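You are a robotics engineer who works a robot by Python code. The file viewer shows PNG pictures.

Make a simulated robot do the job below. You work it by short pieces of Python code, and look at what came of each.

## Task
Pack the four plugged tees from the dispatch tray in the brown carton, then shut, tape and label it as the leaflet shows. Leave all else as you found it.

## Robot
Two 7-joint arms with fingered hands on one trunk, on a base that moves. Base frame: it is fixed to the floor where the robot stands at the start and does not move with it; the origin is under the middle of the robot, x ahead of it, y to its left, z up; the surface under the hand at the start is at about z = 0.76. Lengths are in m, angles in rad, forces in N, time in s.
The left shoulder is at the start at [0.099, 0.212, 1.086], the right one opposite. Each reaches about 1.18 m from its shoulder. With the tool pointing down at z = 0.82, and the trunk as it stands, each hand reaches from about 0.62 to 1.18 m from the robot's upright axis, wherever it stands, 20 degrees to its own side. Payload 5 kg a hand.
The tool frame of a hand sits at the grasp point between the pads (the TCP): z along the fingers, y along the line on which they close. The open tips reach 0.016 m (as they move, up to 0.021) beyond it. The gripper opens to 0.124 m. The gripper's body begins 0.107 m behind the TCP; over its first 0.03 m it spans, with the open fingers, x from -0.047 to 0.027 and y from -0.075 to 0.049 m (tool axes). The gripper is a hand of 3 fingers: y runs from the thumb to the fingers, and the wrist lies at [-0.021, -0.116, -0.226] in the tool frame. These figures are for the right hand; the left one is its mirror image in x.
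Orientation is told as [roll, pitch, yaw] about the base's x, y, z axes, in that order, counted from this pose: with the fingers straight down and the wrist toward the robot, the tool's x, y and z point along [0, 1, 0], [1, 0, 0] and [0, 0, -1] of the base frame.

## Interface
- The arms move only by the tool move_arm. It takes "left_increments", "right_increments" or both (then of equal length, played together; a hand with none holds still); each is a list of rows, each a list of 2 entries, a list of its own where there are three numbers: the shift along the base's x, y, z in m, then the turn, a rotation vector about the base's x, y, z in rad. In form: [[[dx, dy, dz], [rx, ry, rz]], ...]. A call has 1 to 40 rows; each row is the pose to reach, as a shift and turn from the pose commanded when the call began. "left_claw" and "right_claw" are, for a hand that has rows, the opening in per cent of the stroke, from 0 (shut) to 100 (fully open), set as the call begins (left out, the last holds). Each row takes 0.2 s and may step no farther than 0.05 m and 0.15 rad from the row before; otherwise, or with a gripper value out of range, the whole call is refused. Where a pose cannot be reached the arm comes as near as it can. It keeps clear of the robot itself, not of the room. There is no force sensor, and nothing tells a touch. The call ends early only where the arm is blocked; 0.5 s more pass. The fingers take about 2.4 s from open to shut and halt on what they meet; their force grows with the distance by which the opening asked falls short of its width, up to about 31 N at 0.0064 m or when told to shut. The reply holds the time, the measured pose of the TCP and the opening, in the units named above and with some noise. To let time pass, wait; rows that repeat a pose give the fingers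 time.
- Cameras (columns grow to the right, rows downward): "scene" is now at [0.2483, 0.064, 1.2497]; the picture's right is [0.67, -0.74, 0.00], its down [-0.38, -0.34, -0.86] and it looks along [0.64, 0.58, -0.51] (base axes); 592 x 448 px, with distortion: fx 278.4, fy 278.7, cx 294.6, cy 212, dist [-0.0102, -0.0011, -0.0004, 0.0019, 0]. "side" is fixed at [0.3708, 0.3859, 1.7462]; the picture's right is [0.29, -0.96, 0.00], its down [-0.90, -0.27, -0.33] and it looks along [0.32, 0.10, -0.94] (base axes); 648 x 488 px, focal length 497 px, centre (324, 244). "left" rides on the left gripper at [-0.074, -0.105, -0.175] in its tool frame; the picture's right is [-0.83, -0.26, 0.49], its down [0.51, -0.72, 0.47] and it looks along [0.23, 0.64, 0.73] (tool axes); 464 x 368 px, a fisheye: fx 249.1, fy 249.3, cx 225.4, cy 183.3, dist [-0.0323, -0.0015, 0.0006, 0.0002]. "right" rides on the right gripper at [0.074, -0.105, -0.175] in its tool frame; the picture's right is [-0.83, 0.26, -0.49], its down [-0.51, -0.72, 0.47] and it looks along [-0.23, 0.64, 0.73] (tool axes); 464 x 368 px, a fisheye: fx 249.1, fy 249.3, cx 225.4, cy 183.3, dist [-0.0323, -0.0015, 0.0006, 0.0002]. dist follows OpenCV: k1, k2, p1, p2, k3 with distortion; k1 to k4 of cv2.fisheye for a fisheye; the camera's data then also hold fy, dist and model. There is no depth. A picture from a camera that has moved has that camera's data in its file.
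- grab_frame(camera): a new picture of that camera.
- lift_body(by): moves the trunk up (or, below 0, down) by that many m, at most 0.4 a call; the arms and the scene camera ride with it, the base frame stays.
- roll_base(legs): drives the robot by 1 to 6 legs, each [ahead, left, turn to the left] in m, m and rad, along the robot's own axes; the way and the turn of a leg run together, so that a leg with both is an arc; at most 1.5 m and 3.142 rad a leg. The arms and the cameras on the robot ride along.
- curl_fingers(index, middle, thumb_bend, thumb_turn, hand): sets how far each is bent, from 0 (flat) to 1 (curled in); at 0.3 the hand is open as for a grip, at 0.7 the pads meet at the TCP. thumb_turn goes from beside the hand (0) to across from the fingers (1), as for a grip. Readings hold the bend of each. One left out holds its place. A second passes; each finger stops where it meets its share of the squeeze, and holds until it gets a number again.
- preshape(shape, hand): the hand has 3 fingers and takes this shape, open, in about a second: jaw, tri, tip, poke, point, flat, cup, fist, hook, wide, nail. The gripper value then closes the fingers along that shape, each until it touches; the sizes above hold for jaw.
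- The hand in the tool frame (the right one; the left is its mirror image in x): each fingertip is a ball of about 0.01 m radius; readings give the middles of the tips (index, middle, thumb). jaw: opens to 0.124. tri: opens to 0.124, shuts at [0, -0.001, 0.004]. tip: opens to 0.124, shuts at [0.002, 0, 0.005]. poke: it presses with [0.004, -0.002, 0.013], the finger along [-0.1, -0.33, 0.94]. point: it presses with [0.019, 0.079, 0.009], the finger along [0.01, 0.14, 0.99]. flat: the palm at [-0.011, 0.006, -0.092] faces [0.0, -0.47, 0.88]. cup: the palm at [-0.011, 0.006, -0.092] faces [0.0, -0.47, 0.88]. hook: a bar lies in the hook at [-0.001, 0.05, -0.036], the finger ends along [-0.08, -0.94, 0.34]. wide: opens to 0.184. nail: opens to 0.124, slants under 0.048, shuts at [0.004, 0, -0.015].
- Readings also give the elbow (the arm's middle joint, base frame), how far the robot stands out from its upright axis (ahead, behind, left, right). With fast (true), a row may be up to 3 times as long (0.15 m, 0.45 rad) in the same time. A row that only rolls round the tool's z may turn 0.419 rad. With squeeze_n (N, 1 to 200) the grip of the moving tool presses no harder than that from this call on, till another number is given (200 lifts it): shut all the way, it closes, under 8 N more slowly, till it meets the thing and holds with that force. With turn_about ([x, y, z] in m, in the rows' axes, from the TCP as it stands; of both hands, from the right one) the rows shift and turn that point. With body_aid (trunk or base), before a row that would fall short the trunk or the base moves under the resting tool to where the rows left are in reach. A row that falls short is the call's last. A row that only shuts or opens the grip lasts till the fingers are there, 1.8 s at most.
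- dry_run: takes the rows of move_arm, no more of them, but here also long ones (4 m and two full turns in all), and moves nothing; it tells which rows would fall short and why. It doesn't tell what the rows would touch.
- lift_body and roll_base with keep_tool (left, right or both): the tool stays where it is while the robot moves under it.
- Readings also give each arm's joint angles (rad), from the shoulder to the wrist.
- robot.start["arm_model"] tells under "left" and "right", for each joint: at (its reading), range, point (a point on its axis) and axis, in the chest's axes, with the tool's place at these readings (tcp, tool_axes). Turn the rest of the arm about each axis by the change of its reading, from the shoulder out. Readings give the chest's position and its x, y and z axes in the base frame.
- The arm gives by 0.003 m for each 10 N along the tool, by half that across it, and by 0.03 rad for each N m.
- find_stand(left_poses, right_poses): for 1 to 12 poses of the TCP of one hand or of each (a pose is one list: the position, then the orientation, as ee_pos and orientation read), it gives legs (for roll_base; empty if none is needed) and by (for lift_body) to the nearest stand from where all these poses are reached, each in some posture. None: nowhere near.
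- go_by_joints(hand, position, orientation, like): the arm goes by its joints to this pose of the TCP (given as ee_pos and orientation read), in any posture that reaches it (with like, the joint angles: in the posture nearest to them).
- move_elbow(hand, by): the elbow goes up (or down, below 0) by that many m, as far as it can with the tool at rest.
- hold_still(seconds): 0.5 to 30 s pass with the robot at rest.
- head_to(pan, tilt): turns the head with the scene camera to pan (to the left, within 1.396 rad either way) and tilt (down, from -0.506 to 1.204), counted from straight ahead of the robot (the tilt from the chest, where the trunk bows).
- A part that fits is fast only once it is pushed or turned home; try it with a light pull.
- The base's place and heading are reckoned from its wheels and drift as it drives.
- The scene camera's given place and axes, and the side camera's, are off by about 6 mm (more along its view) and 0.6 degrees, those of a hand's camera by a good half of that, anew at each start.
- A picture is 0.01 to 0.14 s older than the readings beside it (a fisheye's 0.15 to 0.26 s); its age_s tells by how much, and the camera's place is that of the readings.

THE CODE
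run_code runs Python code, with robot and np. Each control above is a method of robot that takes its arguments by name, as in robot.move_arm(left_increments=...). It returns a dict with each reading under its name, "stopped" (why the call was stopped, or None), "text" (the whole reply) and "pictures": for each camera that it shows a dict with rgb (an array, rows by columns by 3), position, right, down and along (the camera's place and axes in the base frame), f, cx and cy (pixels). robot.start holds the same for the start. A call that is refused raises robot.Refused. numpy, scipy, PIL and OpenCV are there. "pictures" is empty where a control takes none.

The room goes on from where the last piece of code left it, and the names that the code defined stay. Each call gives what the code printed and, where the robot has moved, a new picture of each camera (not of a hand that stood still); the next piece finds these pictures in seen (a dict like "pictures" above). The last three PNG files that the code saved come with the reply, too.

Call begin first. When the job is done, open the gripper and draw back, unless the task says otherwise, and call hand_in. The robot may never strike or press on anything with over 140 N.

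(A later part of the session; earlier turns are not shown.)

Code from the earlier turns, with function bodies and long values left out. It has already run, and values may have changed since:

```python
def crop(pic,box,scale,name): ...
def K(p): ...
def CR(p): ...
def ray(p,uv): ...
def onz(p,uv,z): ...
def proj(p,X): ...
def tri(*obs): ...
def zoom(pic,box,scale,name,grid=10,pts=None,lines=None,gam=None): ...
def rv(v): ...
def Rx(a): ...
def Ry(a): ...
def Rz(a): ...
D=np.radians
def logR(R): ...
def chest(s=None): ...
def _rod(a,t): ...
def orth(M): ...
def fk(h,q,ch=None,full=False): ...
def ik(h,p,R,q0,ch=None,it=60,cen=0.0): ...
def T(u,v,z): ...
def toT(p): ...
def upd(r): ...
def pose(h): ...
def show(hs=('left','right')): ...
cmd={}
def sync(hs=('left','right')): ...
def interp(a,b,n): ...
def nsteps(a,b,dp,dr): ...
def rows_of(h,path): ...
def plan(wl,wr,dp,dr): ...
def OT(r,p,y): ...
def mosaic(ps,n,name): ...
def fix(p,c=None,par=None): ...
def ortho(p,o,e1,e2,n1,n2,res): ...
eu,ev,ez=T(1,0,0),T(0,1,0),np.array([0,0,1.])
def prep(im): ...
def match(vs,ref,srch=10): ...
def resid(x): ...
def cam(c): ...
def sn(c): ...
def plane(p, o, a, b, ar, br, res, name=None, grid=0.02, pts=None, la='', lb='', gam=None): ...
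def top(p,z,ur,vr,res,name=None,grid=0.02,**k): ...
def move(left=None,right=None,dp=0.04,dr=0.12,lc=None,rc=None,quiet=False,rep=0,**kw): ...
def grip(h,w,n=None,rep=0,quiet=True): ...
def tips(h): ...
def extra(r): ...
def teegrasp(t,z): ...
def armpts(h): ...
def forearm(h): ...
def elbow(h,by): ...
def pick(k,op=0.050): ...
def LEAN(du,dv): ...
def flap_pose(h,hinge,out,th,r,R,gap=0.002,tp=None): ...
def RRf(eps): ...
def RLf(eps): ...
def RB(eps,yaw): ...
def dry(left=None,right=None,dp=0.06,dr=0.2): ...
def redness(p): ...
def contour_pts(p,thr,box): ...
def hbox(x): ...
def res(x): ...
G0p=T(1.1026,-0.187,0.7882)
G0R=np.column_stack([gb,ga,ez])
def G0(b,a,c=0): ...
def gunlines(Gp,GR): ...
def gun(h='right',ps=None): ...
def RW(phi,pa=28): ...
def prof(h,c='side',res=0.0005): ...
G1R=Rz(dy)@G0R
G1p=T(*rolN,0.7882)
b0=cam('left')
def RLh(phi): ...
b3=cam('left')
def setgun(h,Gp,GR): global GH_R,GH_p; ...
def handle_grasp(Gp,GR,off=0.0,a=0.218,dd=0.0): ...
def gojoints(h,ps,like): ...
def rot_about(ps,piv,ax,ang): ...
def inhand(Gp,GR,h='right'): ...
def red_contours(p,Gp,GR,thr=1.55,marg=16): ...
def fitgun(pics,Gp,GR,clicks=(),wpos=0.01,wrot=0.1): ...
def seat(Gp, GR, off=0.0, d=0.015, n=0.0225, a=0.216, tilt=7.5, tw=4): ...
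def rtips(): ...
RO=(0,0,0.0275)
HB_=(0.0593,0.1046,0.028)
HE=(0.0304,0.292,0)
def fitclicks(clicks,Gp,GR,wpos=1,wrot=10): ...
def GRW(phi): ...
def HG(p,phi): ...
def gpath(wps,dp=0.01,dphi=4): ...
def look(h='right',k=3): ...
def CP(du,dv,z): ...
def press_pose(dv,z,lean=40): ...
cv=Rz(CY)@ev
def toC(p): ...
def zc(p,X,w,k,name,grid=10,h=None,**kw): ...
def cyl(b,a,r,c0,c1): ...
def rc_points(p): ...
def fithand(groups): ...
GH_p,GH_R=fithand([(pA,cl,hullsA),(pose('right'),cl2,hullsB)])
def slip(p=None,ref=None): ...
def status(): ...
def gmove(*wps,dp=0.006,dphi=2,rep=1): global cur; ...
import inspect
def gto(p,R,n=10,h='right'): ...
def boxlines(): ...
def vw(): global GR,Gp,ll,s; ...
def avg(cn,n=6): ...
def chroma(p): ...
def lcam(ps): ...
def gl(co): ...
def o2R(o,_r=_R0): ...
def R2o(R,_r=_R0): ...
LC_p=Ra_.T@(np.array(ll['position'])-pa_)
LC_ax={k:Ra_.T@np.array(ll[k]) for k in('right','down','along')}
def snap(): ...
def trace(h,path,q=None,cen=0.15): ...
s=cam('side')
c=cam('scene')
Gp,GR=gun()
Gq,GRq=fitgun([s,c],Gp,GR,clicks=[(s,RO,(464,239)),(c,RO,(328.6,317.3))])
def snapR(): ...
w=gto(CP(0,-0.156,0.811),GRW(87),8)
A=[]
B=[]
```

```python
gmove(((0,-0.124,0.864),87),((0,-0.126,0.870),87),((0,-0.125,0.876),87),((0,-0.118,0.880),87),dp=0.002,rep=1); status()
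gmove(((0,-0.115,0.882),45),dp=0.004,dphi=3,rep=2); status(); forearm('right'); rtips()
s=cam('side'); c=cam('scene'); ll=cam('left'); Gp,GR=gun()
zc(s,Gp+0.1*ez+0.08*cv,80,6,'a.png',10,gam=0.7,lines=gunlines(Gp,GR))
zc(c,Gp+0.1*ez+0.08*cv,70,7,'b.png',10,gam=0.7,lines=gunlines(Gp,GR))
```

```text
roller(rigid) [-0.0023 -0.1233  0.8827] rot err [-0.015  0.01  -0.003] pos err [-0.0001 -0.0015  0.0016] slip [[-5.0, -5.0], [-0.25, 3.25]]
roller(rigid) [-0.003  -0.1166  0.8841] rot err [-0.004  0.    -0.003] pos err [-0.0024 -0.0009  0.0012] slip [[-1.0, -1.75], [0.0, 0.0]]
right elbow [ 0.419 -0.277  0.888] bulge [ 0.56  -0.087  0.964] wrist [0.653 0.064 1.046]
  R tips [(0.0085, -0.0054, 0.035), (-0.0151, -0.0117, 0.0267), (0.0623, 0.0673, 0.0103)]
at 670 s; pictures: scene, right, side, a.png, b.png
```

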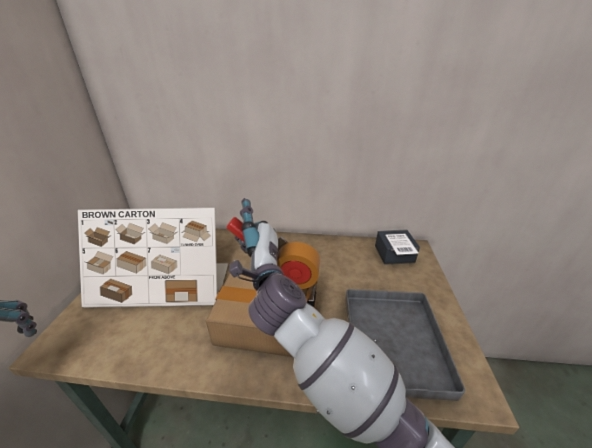

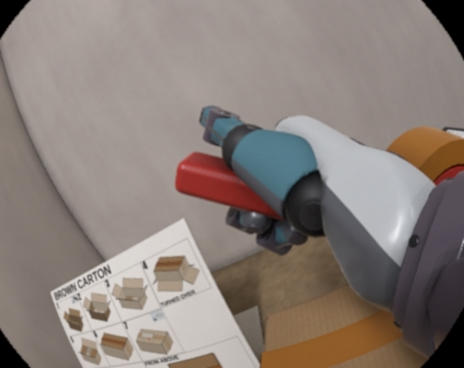

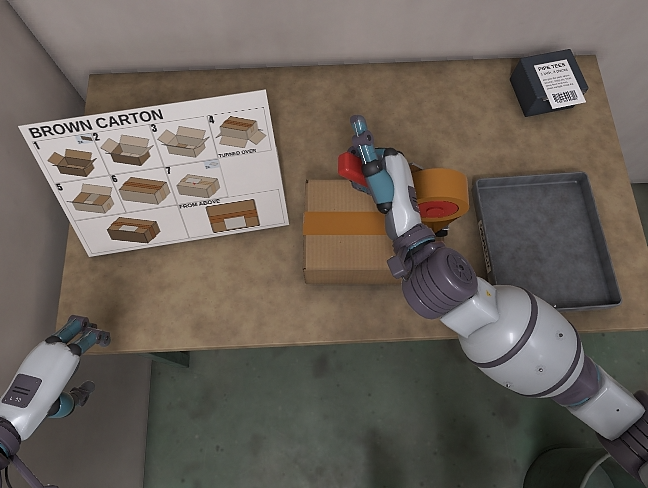

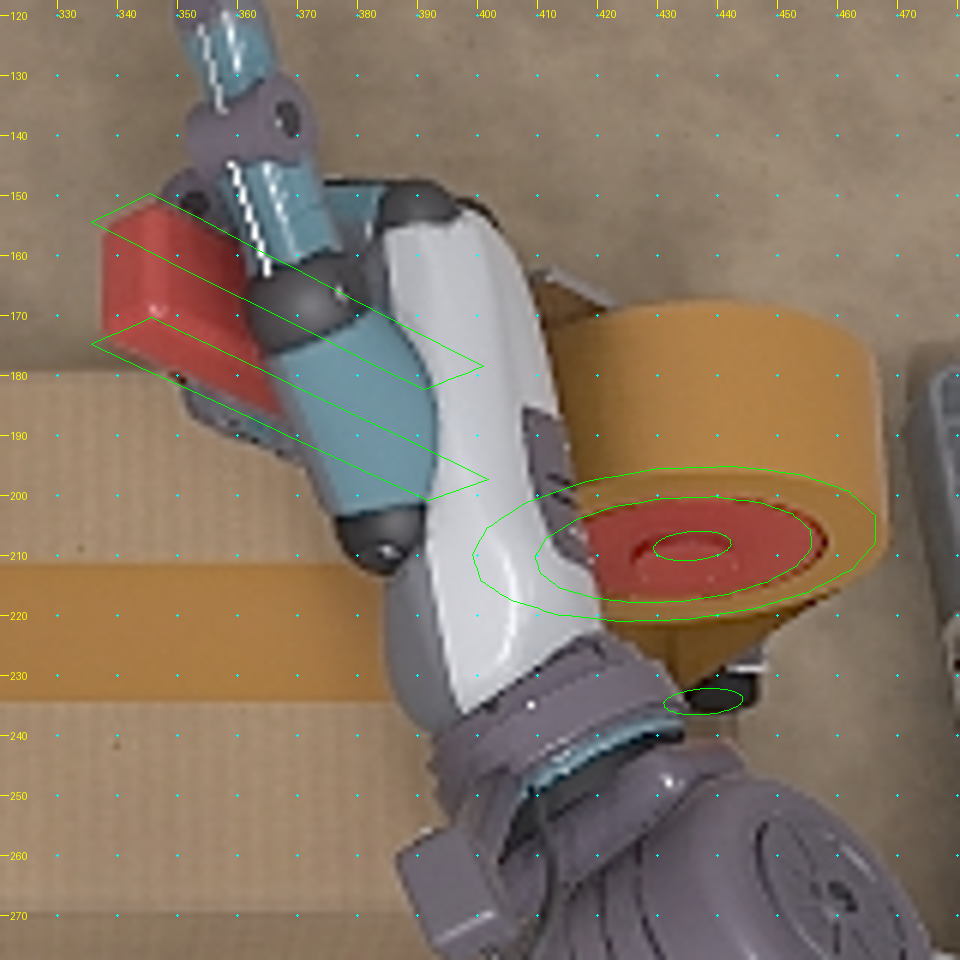

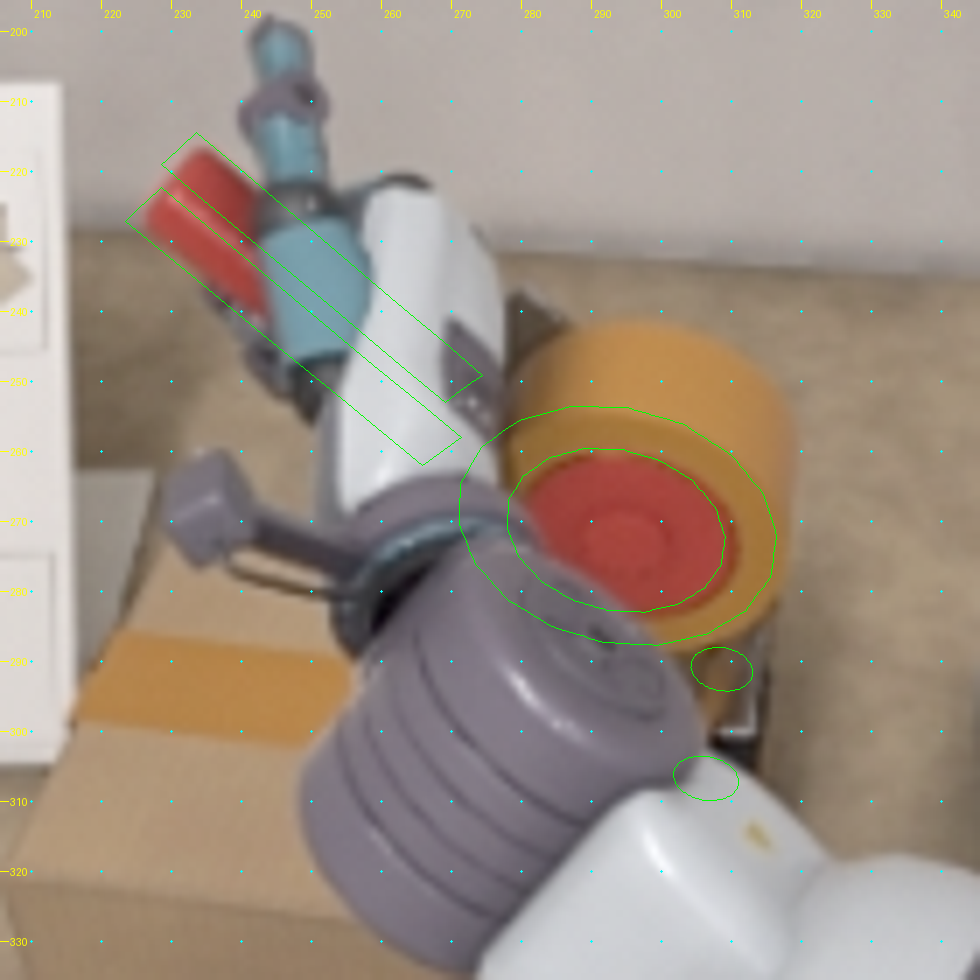

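```python
Gq,GRq=fitgun([s,c],Gp,GR,clicks=[(s,RO,(440.6,234.2))])
print(toC(Gq),np.degrees(np.arctan2(GRq[2,1],GRq[:,1]@cv)),toT(GRq[:,2]))
setgun('right',Gq,GRq); rref=cam('right'); sync(['right'])
w=gto(CP(0,-0.118,0.881),GRW(44),3); move(right=w,quiet=True,rep=2); cur=[CP(0,-0.118,0.881),44]; status()
e0=toT(logR(pose('right')[1]@cmd['right'][1].T))[0]
for z in(0.876,0.873,0.870,0.868):
    gmove(((0,-0.118,z),44),dp=0.002,rep=2); status()
    if e0-toT(logR(pose('right')[1]@cmd['right'][1].T))[0]>0.017: break
zt=z
gmove(((0,-0.06,zt),44),dp=0.005,rep=0); status()
gmove(((0,0.0,zt),44),dp=0.005,rep=0); status(); forearm('right'); rtips()
s=cam('side'); Gp,GR=gun(); zc(s,Gp+0.1*ez+0.08*cv,80,6,'a.png',10,gam=0.7,lines=gunlines(Gp,GR))
```

```text
fit [ 0.0001 -0.0051 -0.0016] [-0.5 -2.6  1.4] med [np.float64(0.5), np.float64(0.83)]
[-0.001  -0.1234  0.8825] 43.383501235264816 [-0.9949  0.0979 -0.0259]
roller [0.8154 0.0038 0.8825] a [0.0535 0.7248 0.6868] c [-0.9949  0.0979 -0.0259]
roller(rigid) [ 0.     -0.1176  0.8813] rot err [-0.001 -0.002 -0.007] pos err [0.0013 0.0002 0.0002] slip [[0.25, 0.0], [0.0, 0.0]]
roller(rigid) [-0.0002 -0.1197  0.8761] rot err [-0.009  0.002 -0.007] pos err [ 0.0014 -0.0007 -0.0018] slip [[-1.25, -1.25], [-0.25, 0.75]]
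roller(rigid) [-0.0011 -0.1215  0.8764] rot err [-0.015  0.006 -0.007] pos err [ 0.0011 -0.0014  0.    ] slip [[-2.0, -2.0], [-0.25, 1.25]]
roller(rigid) [-0.     -0.1203  0.8746] rot err [-0.023  0.007 -0.007] pos err [ 0.0023  0.0009 -0.0005] slip [[-2.75, -3.0], [-0.5, 1.75]]
roller(rigid) [ 0.0016 -0.0648  0.8735] rot err [-0.016  0.002 -0.005] pos err [ 0.0028 -0.0027  0.0001] slip [[-4.5, -4.0], [-0.5, 2.75]]
roller(rigid) [ 0.001  -0.0048  0.8739] rot err [-0.023  0.    -0.005] pos err [ 0.0017 -0.0016 -0.0009] slip [[-5.0, -4.5], [-0.5, 3.0]]
right elbow [ 0.452 -0.188  0.911] bulge [0.58  0.017 0.971] wrist [0.665 0.178 1.042]
  R tips [(0.0093, -0.0051, 0.0359), (-0.0147, -0.0123, 0.026), (0.0619, 0.0653, 0.0105)]
at 681 s; pictures: scene, right, side, a.png
```

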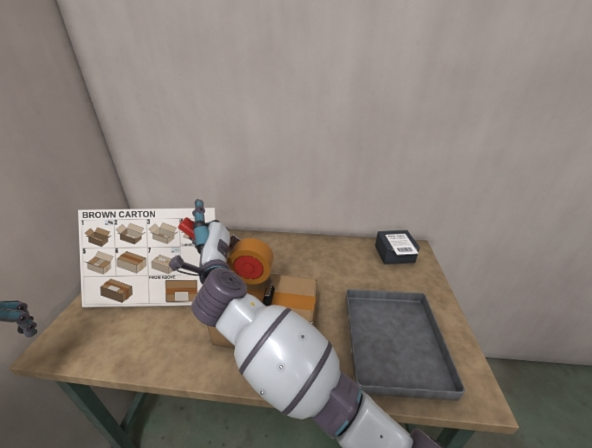

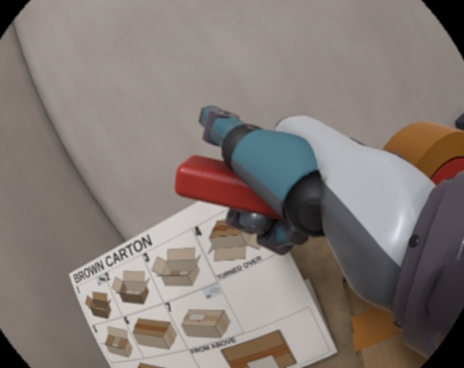

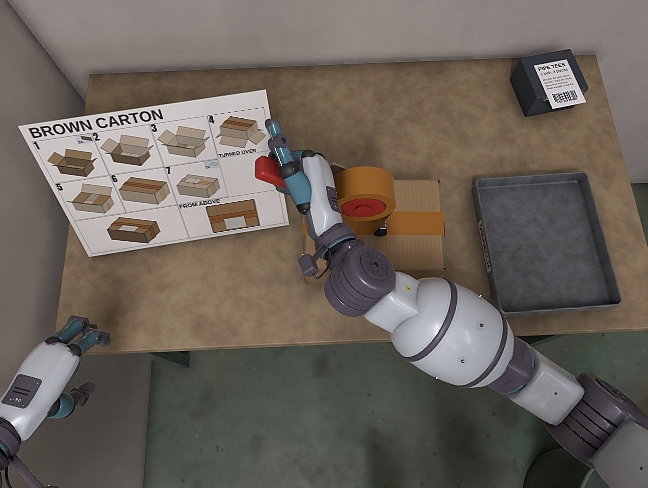

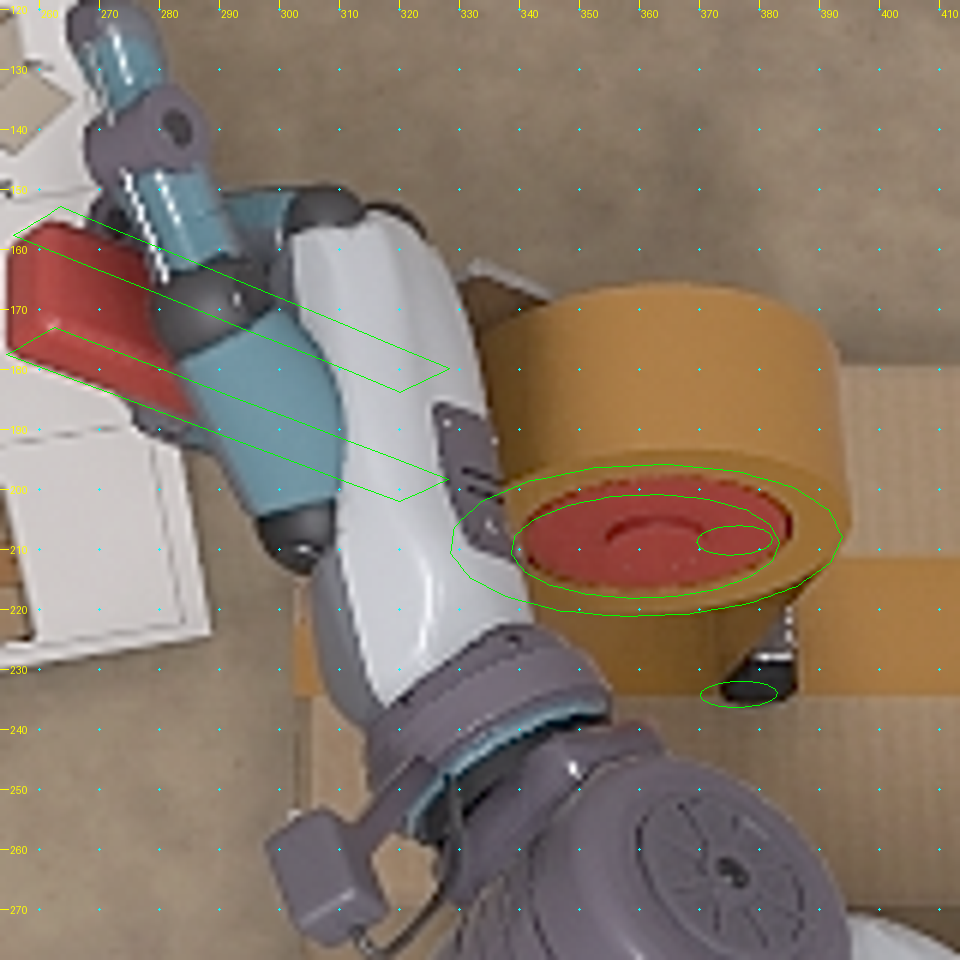

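```python
gmove(((0,0.07,zt),44),dp=0.005,rep=0); status()
gmove(((0,0.135,zt),44),dp=0.005,rep=1); status()
gmove(((0,0.135,0.882),42),((0,0.156,0.880),36),((0,0.157,0.866),32),dp=0.004,rep=1); status(); forearm('right'); rtips()
s=cam('side'); c=cam('scene'); ll=cam('left'); Gp,GR=gun()
zoom(s,(120,120,330,270),5,'a.png',10,gam=0.7,lines=gunlines(Gp,GR))
zoom(ll,(150,0,380,130),5,'b.png',10,gam=0.7,lines=gunlines(Gp,GR))
```

```text
roller(rigid) [-0.0005  0.0667  0.8732] rot err [-0.014  0.003 -0.006] pos err [ 0.0008 -0.0014  0.0003] slip [[-7.0, -5.75], [-1.25, 4.0]]
roller(rigid) [0.0011 0.1318 0.8716] rot err [-0.011  0.003 -0.005] pos err [ 0.0024 -0.0017 -0.0009] slip [[-6.5, -5.5], [-1.25, 3.75]]
roller(rigid) [-0.0002  0.1572  0.865 ] rot err [ 0.002 -0.001 -0.006] pos err [ 0.001  -0.0003 -0.0005] slip [[1.25, 2.5], [0.0, -1.75]]
right elbow [ 0.548 -0.051  1.067] bulge [0.632 0.181 1.032] wrist [0.676 0.371 1.019]
  R tips [(0.0094, -0.0063, 0.0348), (-0.0146, -0.011, 0.0275), (0.062, 0.0659, 0.0104)]
at 690 s; pictures: scene, right, side, a.png, b.png
```

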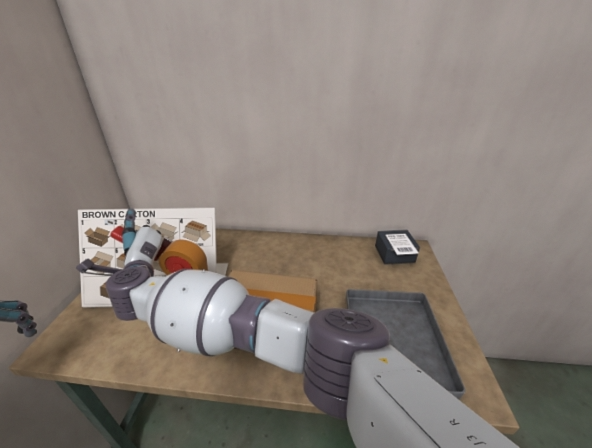

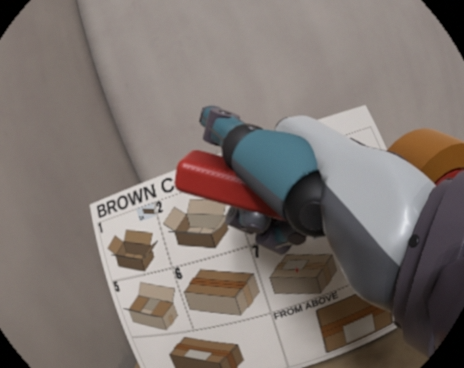

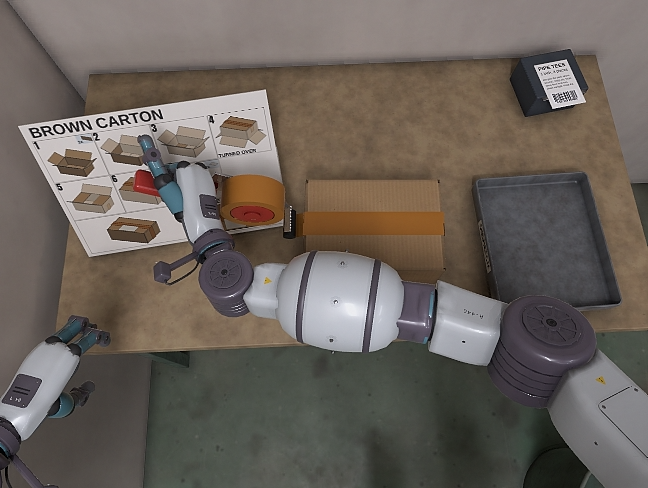

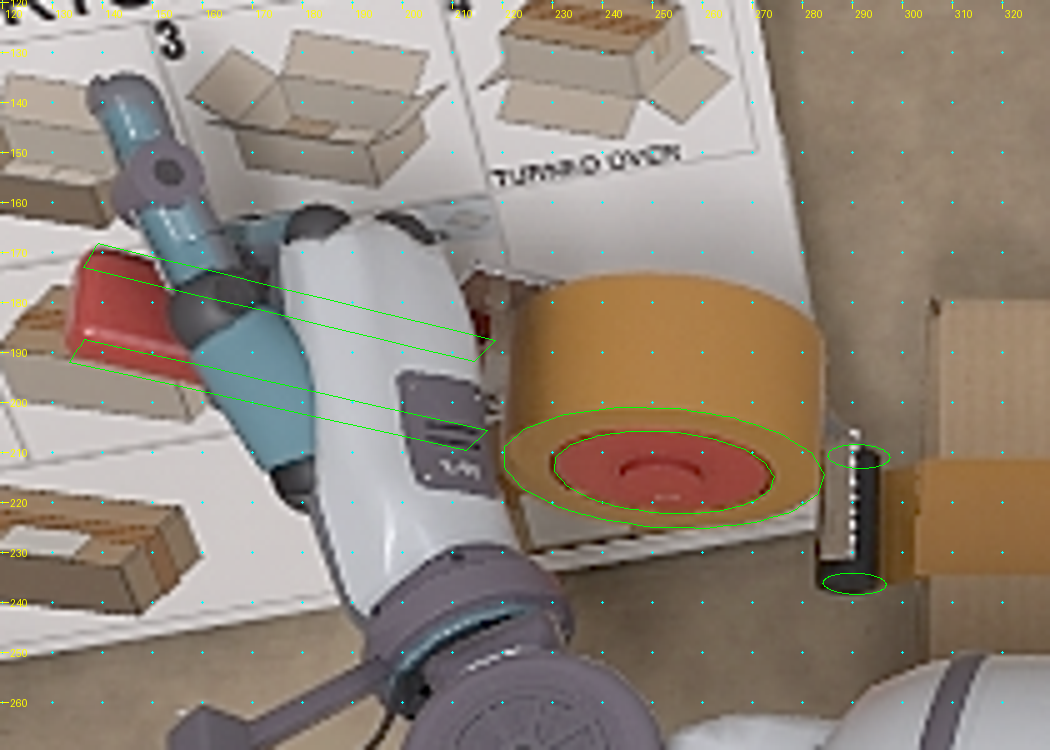

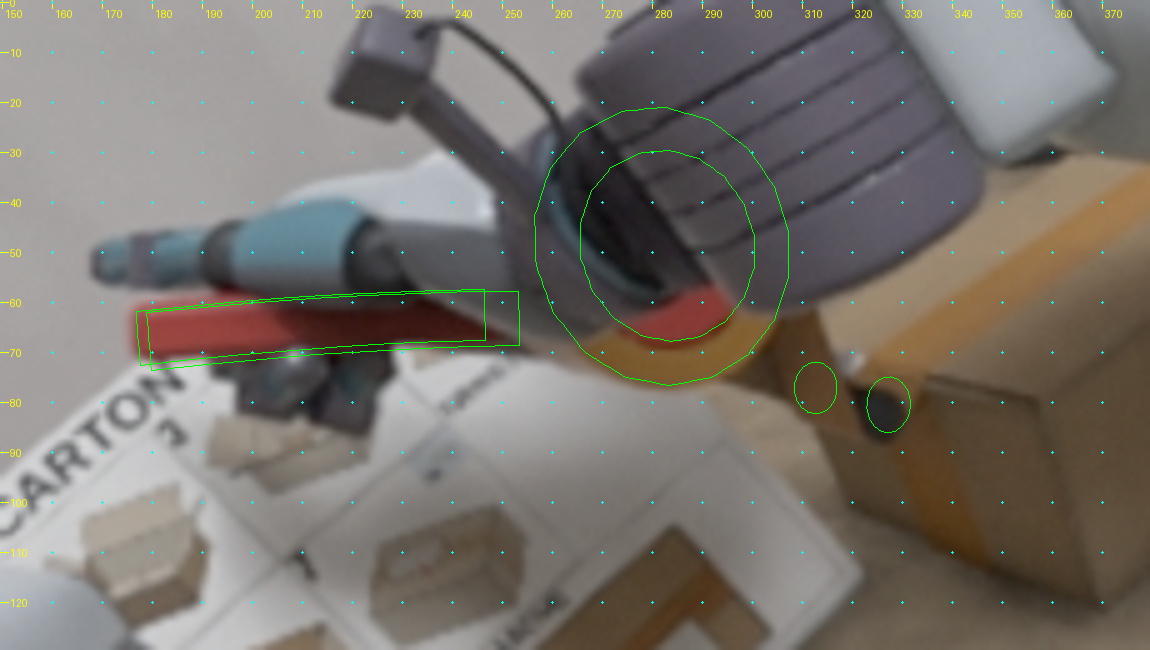

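```python
gmove(((0,0.146,0.864),31),((0,0.133,0.866),31),dp=0.002,rep=2); status()
gmove(((0,0.132,0.822),31),dp=0.003,rep=1); status()
A=[];B=[]; a,b=snap(); A.append(a); B.append(b)
for p,f in[((0,0.134,0.820),44),((0,0.136,0.818),54)]:
    gmove((p,f),dp=0.002,dphi=1.5,rep=1); status(); a,b=snap(); A.append(a); B.append(b)
gmove(((0,0.158,0.818),50),((0,0.162,0.822),38),dp=0.004,rep=1); status(); a,b=snap(); A.append(a); B.append(b)
mosaic(A+B,4,'a.png')
```

```text
roller(rigid) [-0.0006  0.1364  0.8611] rot err [ 0.018  0.001 -0.007] pos err [ 0.0014  0.0012 -0.0008] slip [[-9.5, -6.5], [0.0, -5.0]]
roller(rigid) [-0.0005  0.1354  0.8173] rot err [ 0.018  0.002 -0.008] pos err [ 0.0019  0.0011 -0.0006] slip [[-9.0, -6.0], [0.5, -5.0]]
roller(rigid) [0.0022 0.1347 0.8177] rot err [ 0.008  0.002 -0.006] pos err [ 0.0038 -0.0009 -0.0008] slip [[-9.25, -6.75], [0.5, -4.5]]
roller(rigid) [0.002  0.1381 0.8169] rot err [ 0.013  0.    -0.003] pos err [ 0.0028 -0.0006  0.0011] slip [[-10.0, -7.0], [0.25, -4.75]]
roller(rigid) [0.0021 0.1606 0.8214] rot err [-0.    -0.002 -0.008] pos err [ 0.0036 -0.0019 -0.0006] slip [[1.5, 2.75], [0.5, -3.0]]
at 704 s; pictures: scene, right, side, a.png
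```

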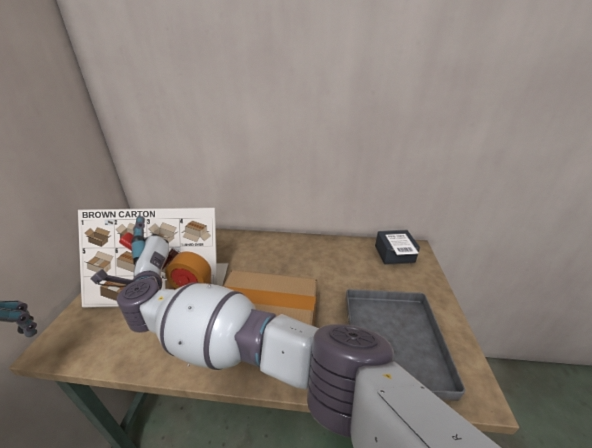

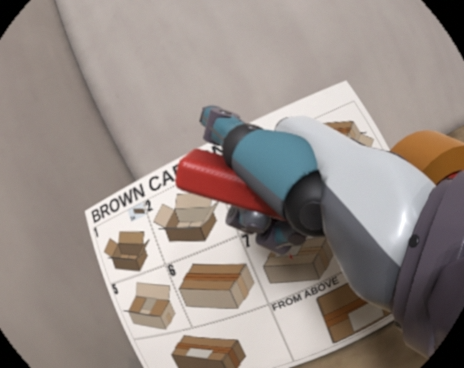

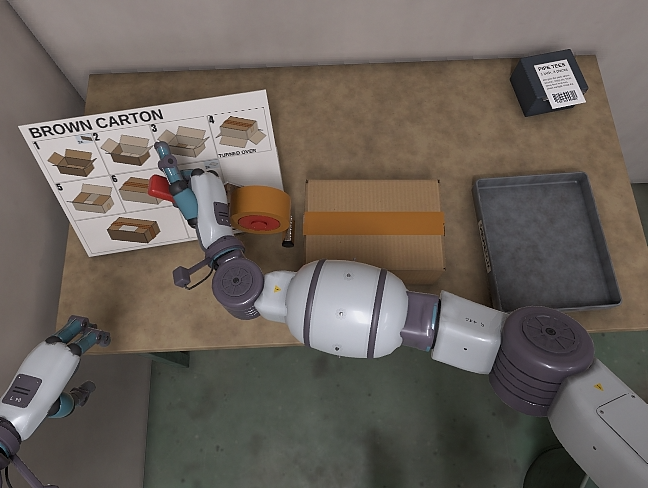

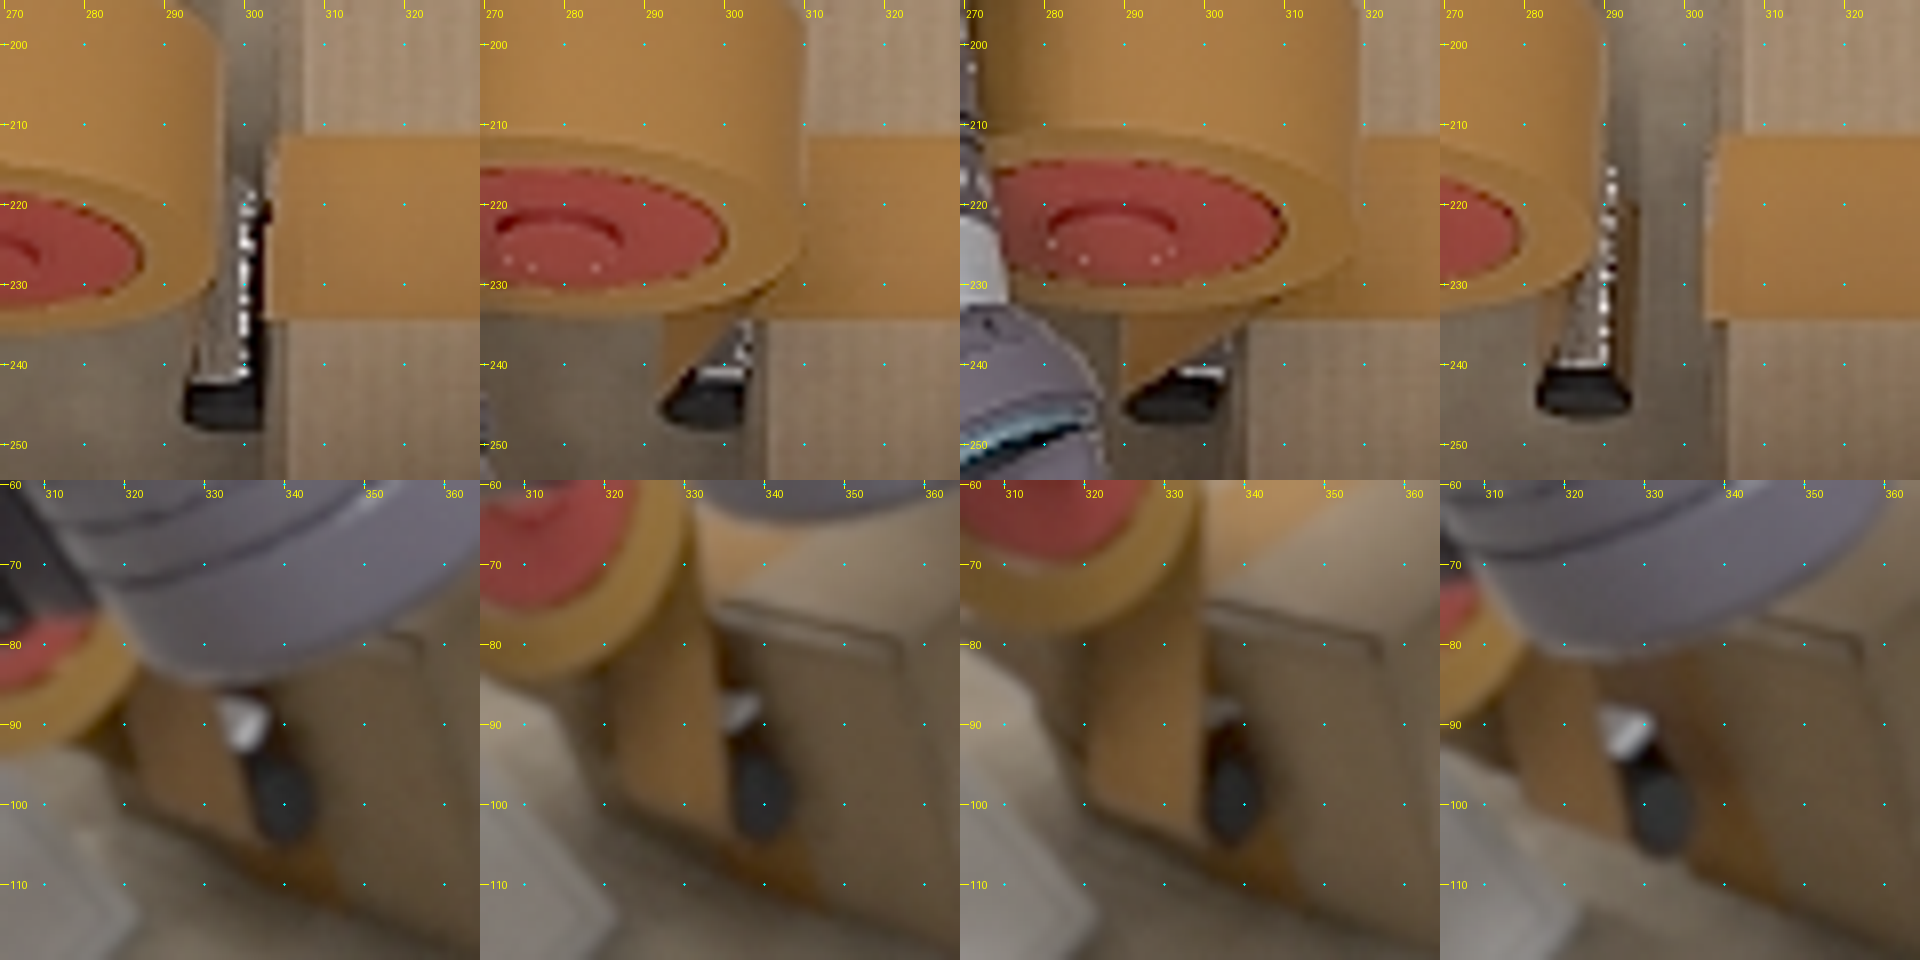

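```python
gmove(((0,0.172,0.85),38),((0,0.175,0.93),40),dp=0.02,dphi=4,rep=0)
la=avg('left',3); zoom(la,(300,50,380,130),9,'a.png',10,gam=0.6)
gmove(((0,0.0,0.96),60),((-0.03,-0.33,0.93),75),dp=0.025,dphi=4,rep=1); status(); forearm('right')
ra=avg('right',3); print(proj(ra,CP(0,-0.1315,0.83)))
zoom(ra,(240,200,440,368),6,'b.png',20,gam=0.6,lines=boxlines()[:1])
```

```text
roller(rigid) [-0.0279 -0.3333  0.9307] rot err [-0.004  0.001 -0.002] pos err [ 0.0024 -0.0024  0.0003] slip [[1.75, 3.0], [0.5, -1.25]]
right elbow [ 0.301 -0.513  0.93 ] bulge [ 0.485 -0.368  1.013] wrist [ 0.61  -0.243  1.097]
[379.7131 357.8558]
at 711 s; pictures: scene, right, side, a.png, b.png
```

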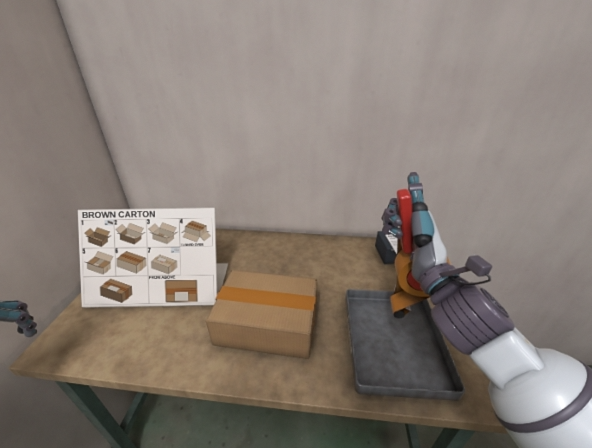

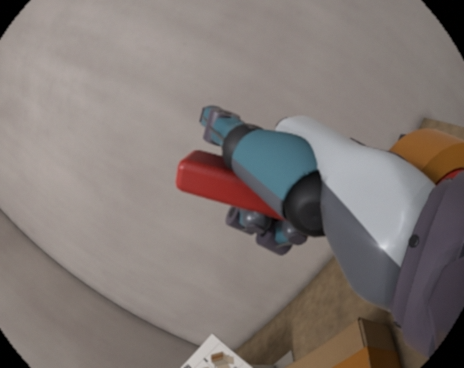

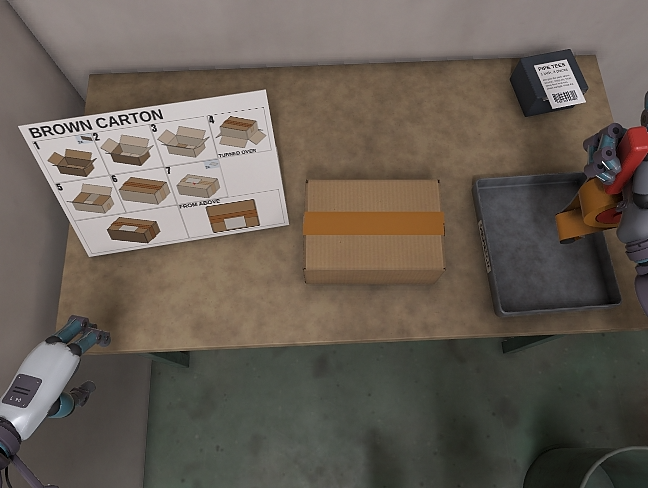

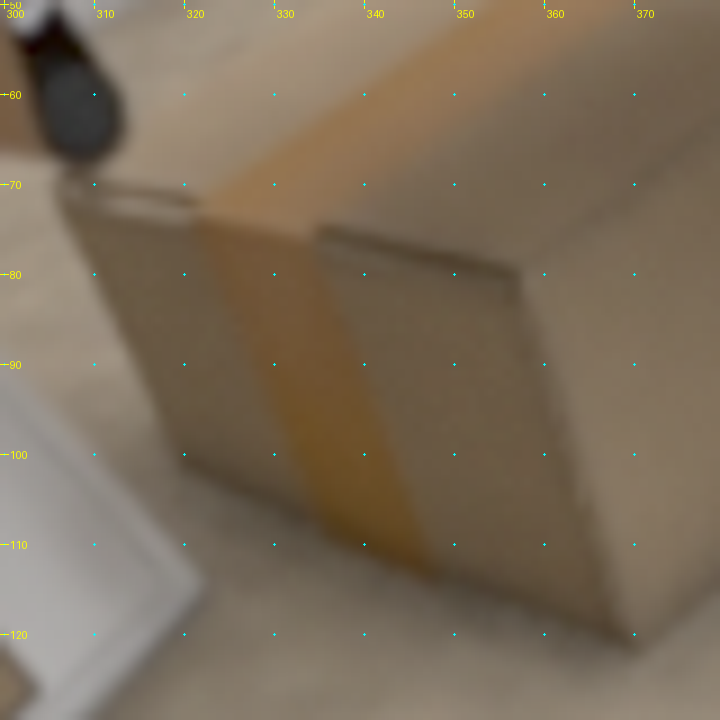

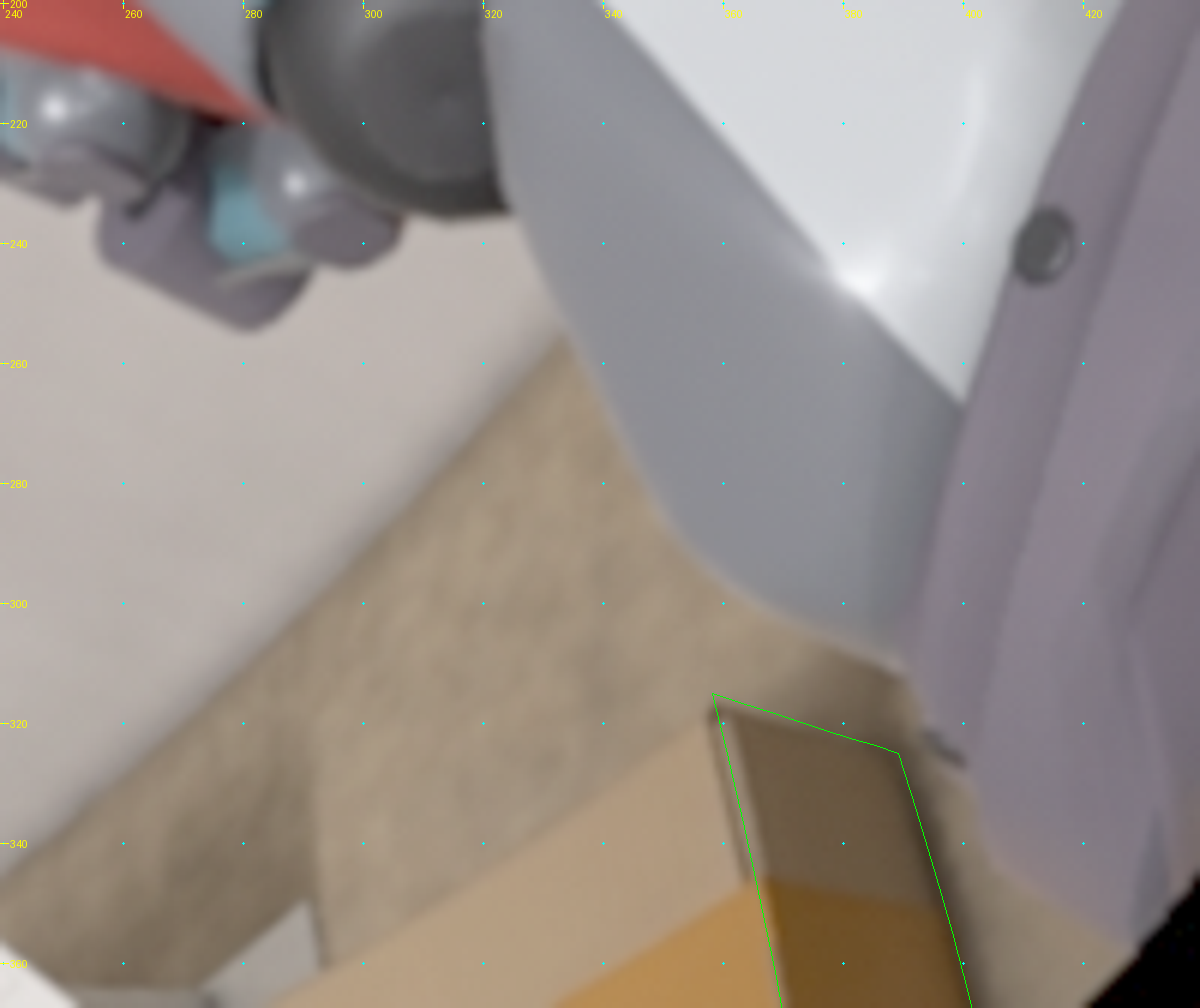

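```python
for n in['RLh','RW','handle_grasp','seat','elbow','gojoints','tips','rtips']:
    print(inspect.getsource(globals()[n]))
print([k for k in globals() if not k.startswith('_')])
print(toT(G0p),toT(G0R.T).T if False else [toT(G0R[:,i]) for i in range(3)])
```

```text
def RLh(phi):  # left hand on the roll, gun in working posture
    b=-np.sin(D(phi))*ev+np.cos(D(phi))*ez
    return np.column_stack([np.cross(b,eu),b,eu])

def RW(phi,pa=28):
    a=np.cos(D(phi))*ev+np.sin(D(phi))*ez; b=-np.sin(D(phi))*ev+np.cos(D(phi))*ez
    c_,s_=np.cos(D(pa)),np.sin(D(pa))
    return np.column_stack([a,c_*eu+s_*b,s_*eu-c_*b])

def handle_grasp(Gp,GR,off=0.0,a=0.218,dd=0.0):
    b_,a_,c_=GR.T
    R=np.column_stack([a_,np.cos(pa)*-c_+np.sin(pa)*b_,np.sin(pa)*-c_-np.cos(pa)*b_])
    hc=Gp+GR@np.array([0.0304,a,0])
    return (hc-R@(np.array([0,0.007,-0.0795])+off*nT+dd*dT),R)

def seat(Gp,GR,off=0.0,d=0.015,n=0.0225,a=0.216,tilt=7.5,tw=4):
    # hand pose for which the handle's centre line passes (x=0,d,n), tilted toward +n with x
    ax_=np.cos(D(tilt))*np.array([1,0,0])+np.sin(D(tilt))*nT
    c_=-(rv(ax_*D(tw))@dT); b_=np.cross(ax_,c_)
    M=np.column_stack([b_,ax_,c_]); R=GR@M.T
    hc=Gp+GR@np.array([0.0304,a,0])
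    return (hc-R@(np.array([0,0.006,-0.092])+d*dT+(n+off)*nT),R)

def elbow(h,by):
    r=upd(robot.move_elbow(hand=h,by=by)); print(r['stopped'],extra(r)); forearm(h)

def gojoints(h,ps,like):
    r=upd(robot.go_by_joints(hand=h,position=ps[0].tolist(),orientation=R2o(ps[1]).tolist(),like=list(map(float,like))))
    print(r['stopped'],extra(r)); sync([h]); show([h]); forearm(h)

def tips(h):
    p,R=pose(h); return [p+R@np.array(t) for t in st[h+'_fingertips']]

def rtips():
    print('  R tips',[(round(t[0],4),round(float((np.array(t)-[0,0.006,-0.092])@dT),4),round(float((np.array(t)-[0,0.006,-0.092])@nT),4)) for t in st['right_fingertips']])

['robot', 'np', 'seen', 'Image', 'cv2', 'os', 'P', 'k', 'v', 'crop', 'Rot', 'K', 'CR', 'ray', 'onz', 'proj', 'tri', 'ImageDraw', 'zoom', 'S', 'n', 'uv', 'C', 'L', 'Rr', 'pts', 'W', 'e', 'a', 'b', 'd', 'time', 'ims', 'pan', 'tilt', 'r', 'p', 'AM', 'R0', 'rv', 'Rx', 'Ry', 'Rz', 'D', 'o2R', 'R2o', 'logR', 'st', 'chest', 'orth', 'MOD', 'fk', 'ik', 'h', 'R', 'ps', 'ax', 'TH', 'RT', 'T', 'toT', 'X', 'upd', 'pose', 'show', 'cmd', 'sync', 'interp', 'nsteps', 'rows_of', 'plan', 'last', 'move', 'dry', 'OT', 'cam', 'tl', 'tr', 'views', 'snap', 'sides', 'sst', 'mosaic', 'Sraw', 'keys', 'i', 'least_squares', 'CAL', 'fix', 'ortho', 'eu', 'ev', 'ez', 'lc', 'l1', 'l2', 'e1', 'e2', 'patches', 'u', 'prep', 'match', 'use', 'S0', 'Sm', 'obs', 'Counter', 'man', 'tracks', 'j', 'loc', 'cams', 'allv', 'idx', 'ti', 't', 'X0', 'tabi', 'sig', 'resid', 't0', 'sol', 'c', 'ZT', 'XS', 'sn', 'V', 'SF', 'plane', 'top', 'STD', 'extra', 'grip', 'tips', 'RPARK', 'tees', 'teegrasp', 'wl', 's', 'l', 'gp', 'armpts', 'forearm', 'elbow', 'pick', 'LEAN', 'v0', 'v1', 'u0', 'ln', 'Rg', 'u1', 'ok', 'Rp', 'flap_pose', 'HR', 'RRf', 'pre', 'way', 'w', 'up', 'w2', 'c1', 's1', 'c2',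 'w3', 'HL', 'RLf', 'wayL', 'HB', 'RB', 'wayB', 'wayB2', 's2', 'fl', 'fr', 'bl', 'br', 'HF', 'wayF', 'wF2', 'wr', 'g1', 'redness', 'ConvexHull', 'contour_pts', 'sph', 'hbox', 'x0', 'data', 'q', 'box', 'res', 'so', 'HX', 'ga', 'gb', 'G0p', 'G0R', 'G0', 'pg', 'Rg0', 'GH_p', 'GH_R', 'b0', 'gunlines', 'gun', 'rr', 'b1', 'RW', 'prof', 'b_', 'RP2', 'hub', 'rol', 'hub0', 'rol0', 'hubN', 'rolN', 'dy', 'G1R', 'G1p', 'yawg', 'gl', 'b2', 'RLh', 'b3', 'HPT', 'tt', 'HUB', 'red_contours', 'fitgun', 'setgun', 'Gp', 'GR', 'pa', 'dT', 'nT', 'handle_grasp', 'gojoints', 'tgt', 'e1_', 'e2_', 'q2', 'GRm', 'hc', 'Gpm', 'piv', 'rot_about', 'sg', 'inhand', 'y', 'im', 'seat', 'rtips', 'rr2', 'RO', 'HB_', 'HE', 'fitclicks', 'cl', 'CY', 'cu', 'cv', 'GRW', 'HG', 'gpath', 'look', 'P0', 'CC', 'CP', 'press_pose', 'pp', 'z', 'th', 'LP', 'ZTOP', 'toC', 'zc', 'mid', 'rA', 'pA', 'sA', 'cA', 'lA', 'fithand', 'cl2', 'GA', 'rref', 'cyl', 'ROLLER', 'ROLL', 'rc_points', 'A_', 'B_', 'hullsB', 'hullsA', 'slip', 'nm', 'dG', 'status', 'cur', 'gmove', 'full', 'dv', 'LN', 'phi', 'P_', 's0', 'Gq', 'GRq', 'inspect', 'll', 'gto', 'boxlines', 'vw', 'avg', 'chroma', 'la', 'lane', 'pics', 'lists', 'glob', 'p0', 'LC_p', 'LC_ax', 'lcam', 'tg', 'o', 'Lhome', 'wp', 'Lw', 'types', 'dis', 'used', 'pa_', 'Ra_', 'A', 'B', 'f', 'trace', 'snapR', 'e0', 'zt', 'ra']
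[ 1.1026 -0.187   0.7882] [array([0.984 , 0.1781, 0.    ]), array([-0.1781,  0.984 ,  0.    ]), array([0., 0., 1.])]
at 711 s; pictures: none, as the robot has not moved
```

```python
def tool_of(pic):
    M=np.column_stack([pic[k] for k in('right','down','along')]); N=np.column_stack([LC_ax[k] for k in('right','down','along')])
    R=M@N.T; return np.array(pic['position'])-R@LC_p,R
for nm_,pic in(('b0',b0),('b3',b3)):
    tp,tR=tool_of(pic); print(nm_,toT(tp),[toT(tR[:,i]).round(2) for i in range(3)])
tp,tR=tool_of(b0); print('tcp in gun frame',G0R.T@(tp-G0p),'\n',G0R.T@tR)
tp,tR=tool_of(b3)
GR_=tR@np.array([[0,1,0],[1,0,0],[0,0,-1.]]); Gp_=tp-GR_@np.array([0.0593,0.1046,0])
Gp_,GR_=fitclicks([(b3,HB_,(212.7,218.7)),(b3,RO,(370,216)),(b3,HE,(107,315))],Gp_,GR_,wpos=0.01,wrot=0.1)
print('tcp in gun frame',GR_.T@(tp-Gp_),'\n',GR_.T@tR)
print(toT(G1p),[toT(G1R[:,i]) for i in range(3)])
show()
```

```text
b0 [ 1.1344 -0.0769  0.7899] [array([-0.15,  0.99,  0.  ]), array([0.99, 0.15, 0.  ]), array([-0.,  0., -1.])]
b3 [0.86   0.0218 1.119 ] [array([-0.  ,  0.17,  0.99]), array([ 0.  , -0.99,  0.17]), array([1., 0., 0.])]
tcp in gun frame [0.0509 0.1027 0.0017] 
 [[ 0.0311  0.9995  0.0001]
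 [ 0.9996 -0.0311  0.0045]
 [ 0.0044  0.     -0.9999]]
click resid [1.7 0.9 1.1]
tcp in gun frame [0.0566 0.1071 0.0048] 
 [[ 0.0105  0.9992 -0.04  ]
 [ 1.0002 -0.0105  0.0007]
 [ 0.0003 -0.04   -0.9991]]
[ 1.094  -0.1895  0.7882] [array([0.9888, 0.1494, 0.    ]), array([-0.1494,  0.9888,  0.    ]), array([0., 0., 1.])]
left T [0.578  0.6016 0.9439] o [  0.3 -14.9 -15.1] w 0.0556 q [ 1.83  1.98 -1.84  2.    1.96 -0.34 -0.62] elb [0.01  0.656 1.297]
right T [ 0.8126 -0.1069  1.1709] o [100.7  -5.4 -29.1] w 0.0 q [ 0.71  0.67 -0.47  2.18 -0.2  -0.42  2.52] elb [ 0.302 -0.512  0.929]
at 711 s; pictures: none, as the robot has not moved
```

```python
def GRT(phi):
    a=np.cos(D(phi))*ev+np.sin(D(phi))*ez; b=-np.sin(D(phi))*ev+np.cos(D(phi))*ez
    return np.column_stack([b,a,-eu])
RC=np.array([0.0593,0.1046,0.0])
def lgrasp(Gp,GR,pitch=0,back=0,off=(-0.002,0,0.003)):
    R=GR@rv(np.array([D(pitch),0,0]))@np.array([[0,1,0],[1,0,0],[0,0,-1.]])
    return (Gp+GR@(RC+np.array(off))-back*R[:,2],R)
def caps(ps,sx):
    K_=[((-0.021,-0.116,-0.226),0.062),((-0.018,-0.085,-0.175),0.045),((-0.012,-0.055,-0.135),0.04),((-0.008,-0.02,-0.118),0.033),((-0.005,0.02,-0.098),0.03),((0.074,-0.105,-0.175),0.025),((0,0.06,-0.06),0.025),((0,-0.06,-0.07),0.025)]
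    return [(ps[0]+ps[1]@(np.array(k)*[sx,1,1]),r_) for k,r_ in K_]
def clear(pl,pr):
    d=[(np.linalg.norm(a-b)-ra-rb,i,j) for i,(a,ra) in enumerate(caps(pl,-1)) for j,(b,rb) in enumerate(caps(pr,1))]
    return [(round(x[0],3),x[1],x[2]) for x in sorted(d)[:3]]
GRh=GRT(80); Gph=T(0.86,0.02,1.12)-GRh@RC
pr_old=seat(Gph,GRh); print('old',clear(lgrasp(Gph,GRh),pr_old),GRh.T@(caps(pr_old,1)[0][0]-Gph))
def HGp(Gp,GR):
    R=GR@GH_R.T; return (Gp-R@GH_p,R)
pr=HGp(Gph,GRh); print('wrist now',GRh.T@(caps(pr,1)[0][0]-Gph))
for pit in(0,15,25,35,45):
    pl=lgrasp(Gph,GRh,pit); print(pit,clear(pl,pr),toT(caps(pl,-1)[0][0]).round(3))
```

```text
old [(np.float64(0.009), 3, 1), (np.float64(0.015), 4, 1), (np.float64(0.017), 2, 1)] [0.0973 0.1843 0.1908]
wrist now [0.0918 0.1477 0.1633]
0 [(np.float64(-0.018), 3, 0), (np.float64(-0.018), 4, 0), (np.float64(-0.013), 3, 1)] [0.631 0.14  1.12 ]
15 [(np.float64(-0.0), 4, 0), (np.float64(0.001), 3, 0), (np.float64(0.013), 2, 0)] [0.633 0.13  1.062]
25 [(np.float64(0.015), 4, 0), (np.float64(0.018), 3, 0), (np.float64(0.029), 2, 0)] [0.643 0.123 1.024]
35 [(np.float64(0.031), 4, 0), (np.float64(0.037), 3, 0), (np.float64(0.047), 2, 0)] [0.66  0.117 0.989]
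45 [(np.float64(0.048), 4, 0), (np.float64(0.056), 3, 0), (np.float64(0.061), 6, 0)] [0.682 0.111 0.957]
at 711 s; pictures: none, as the robot has not moved
```

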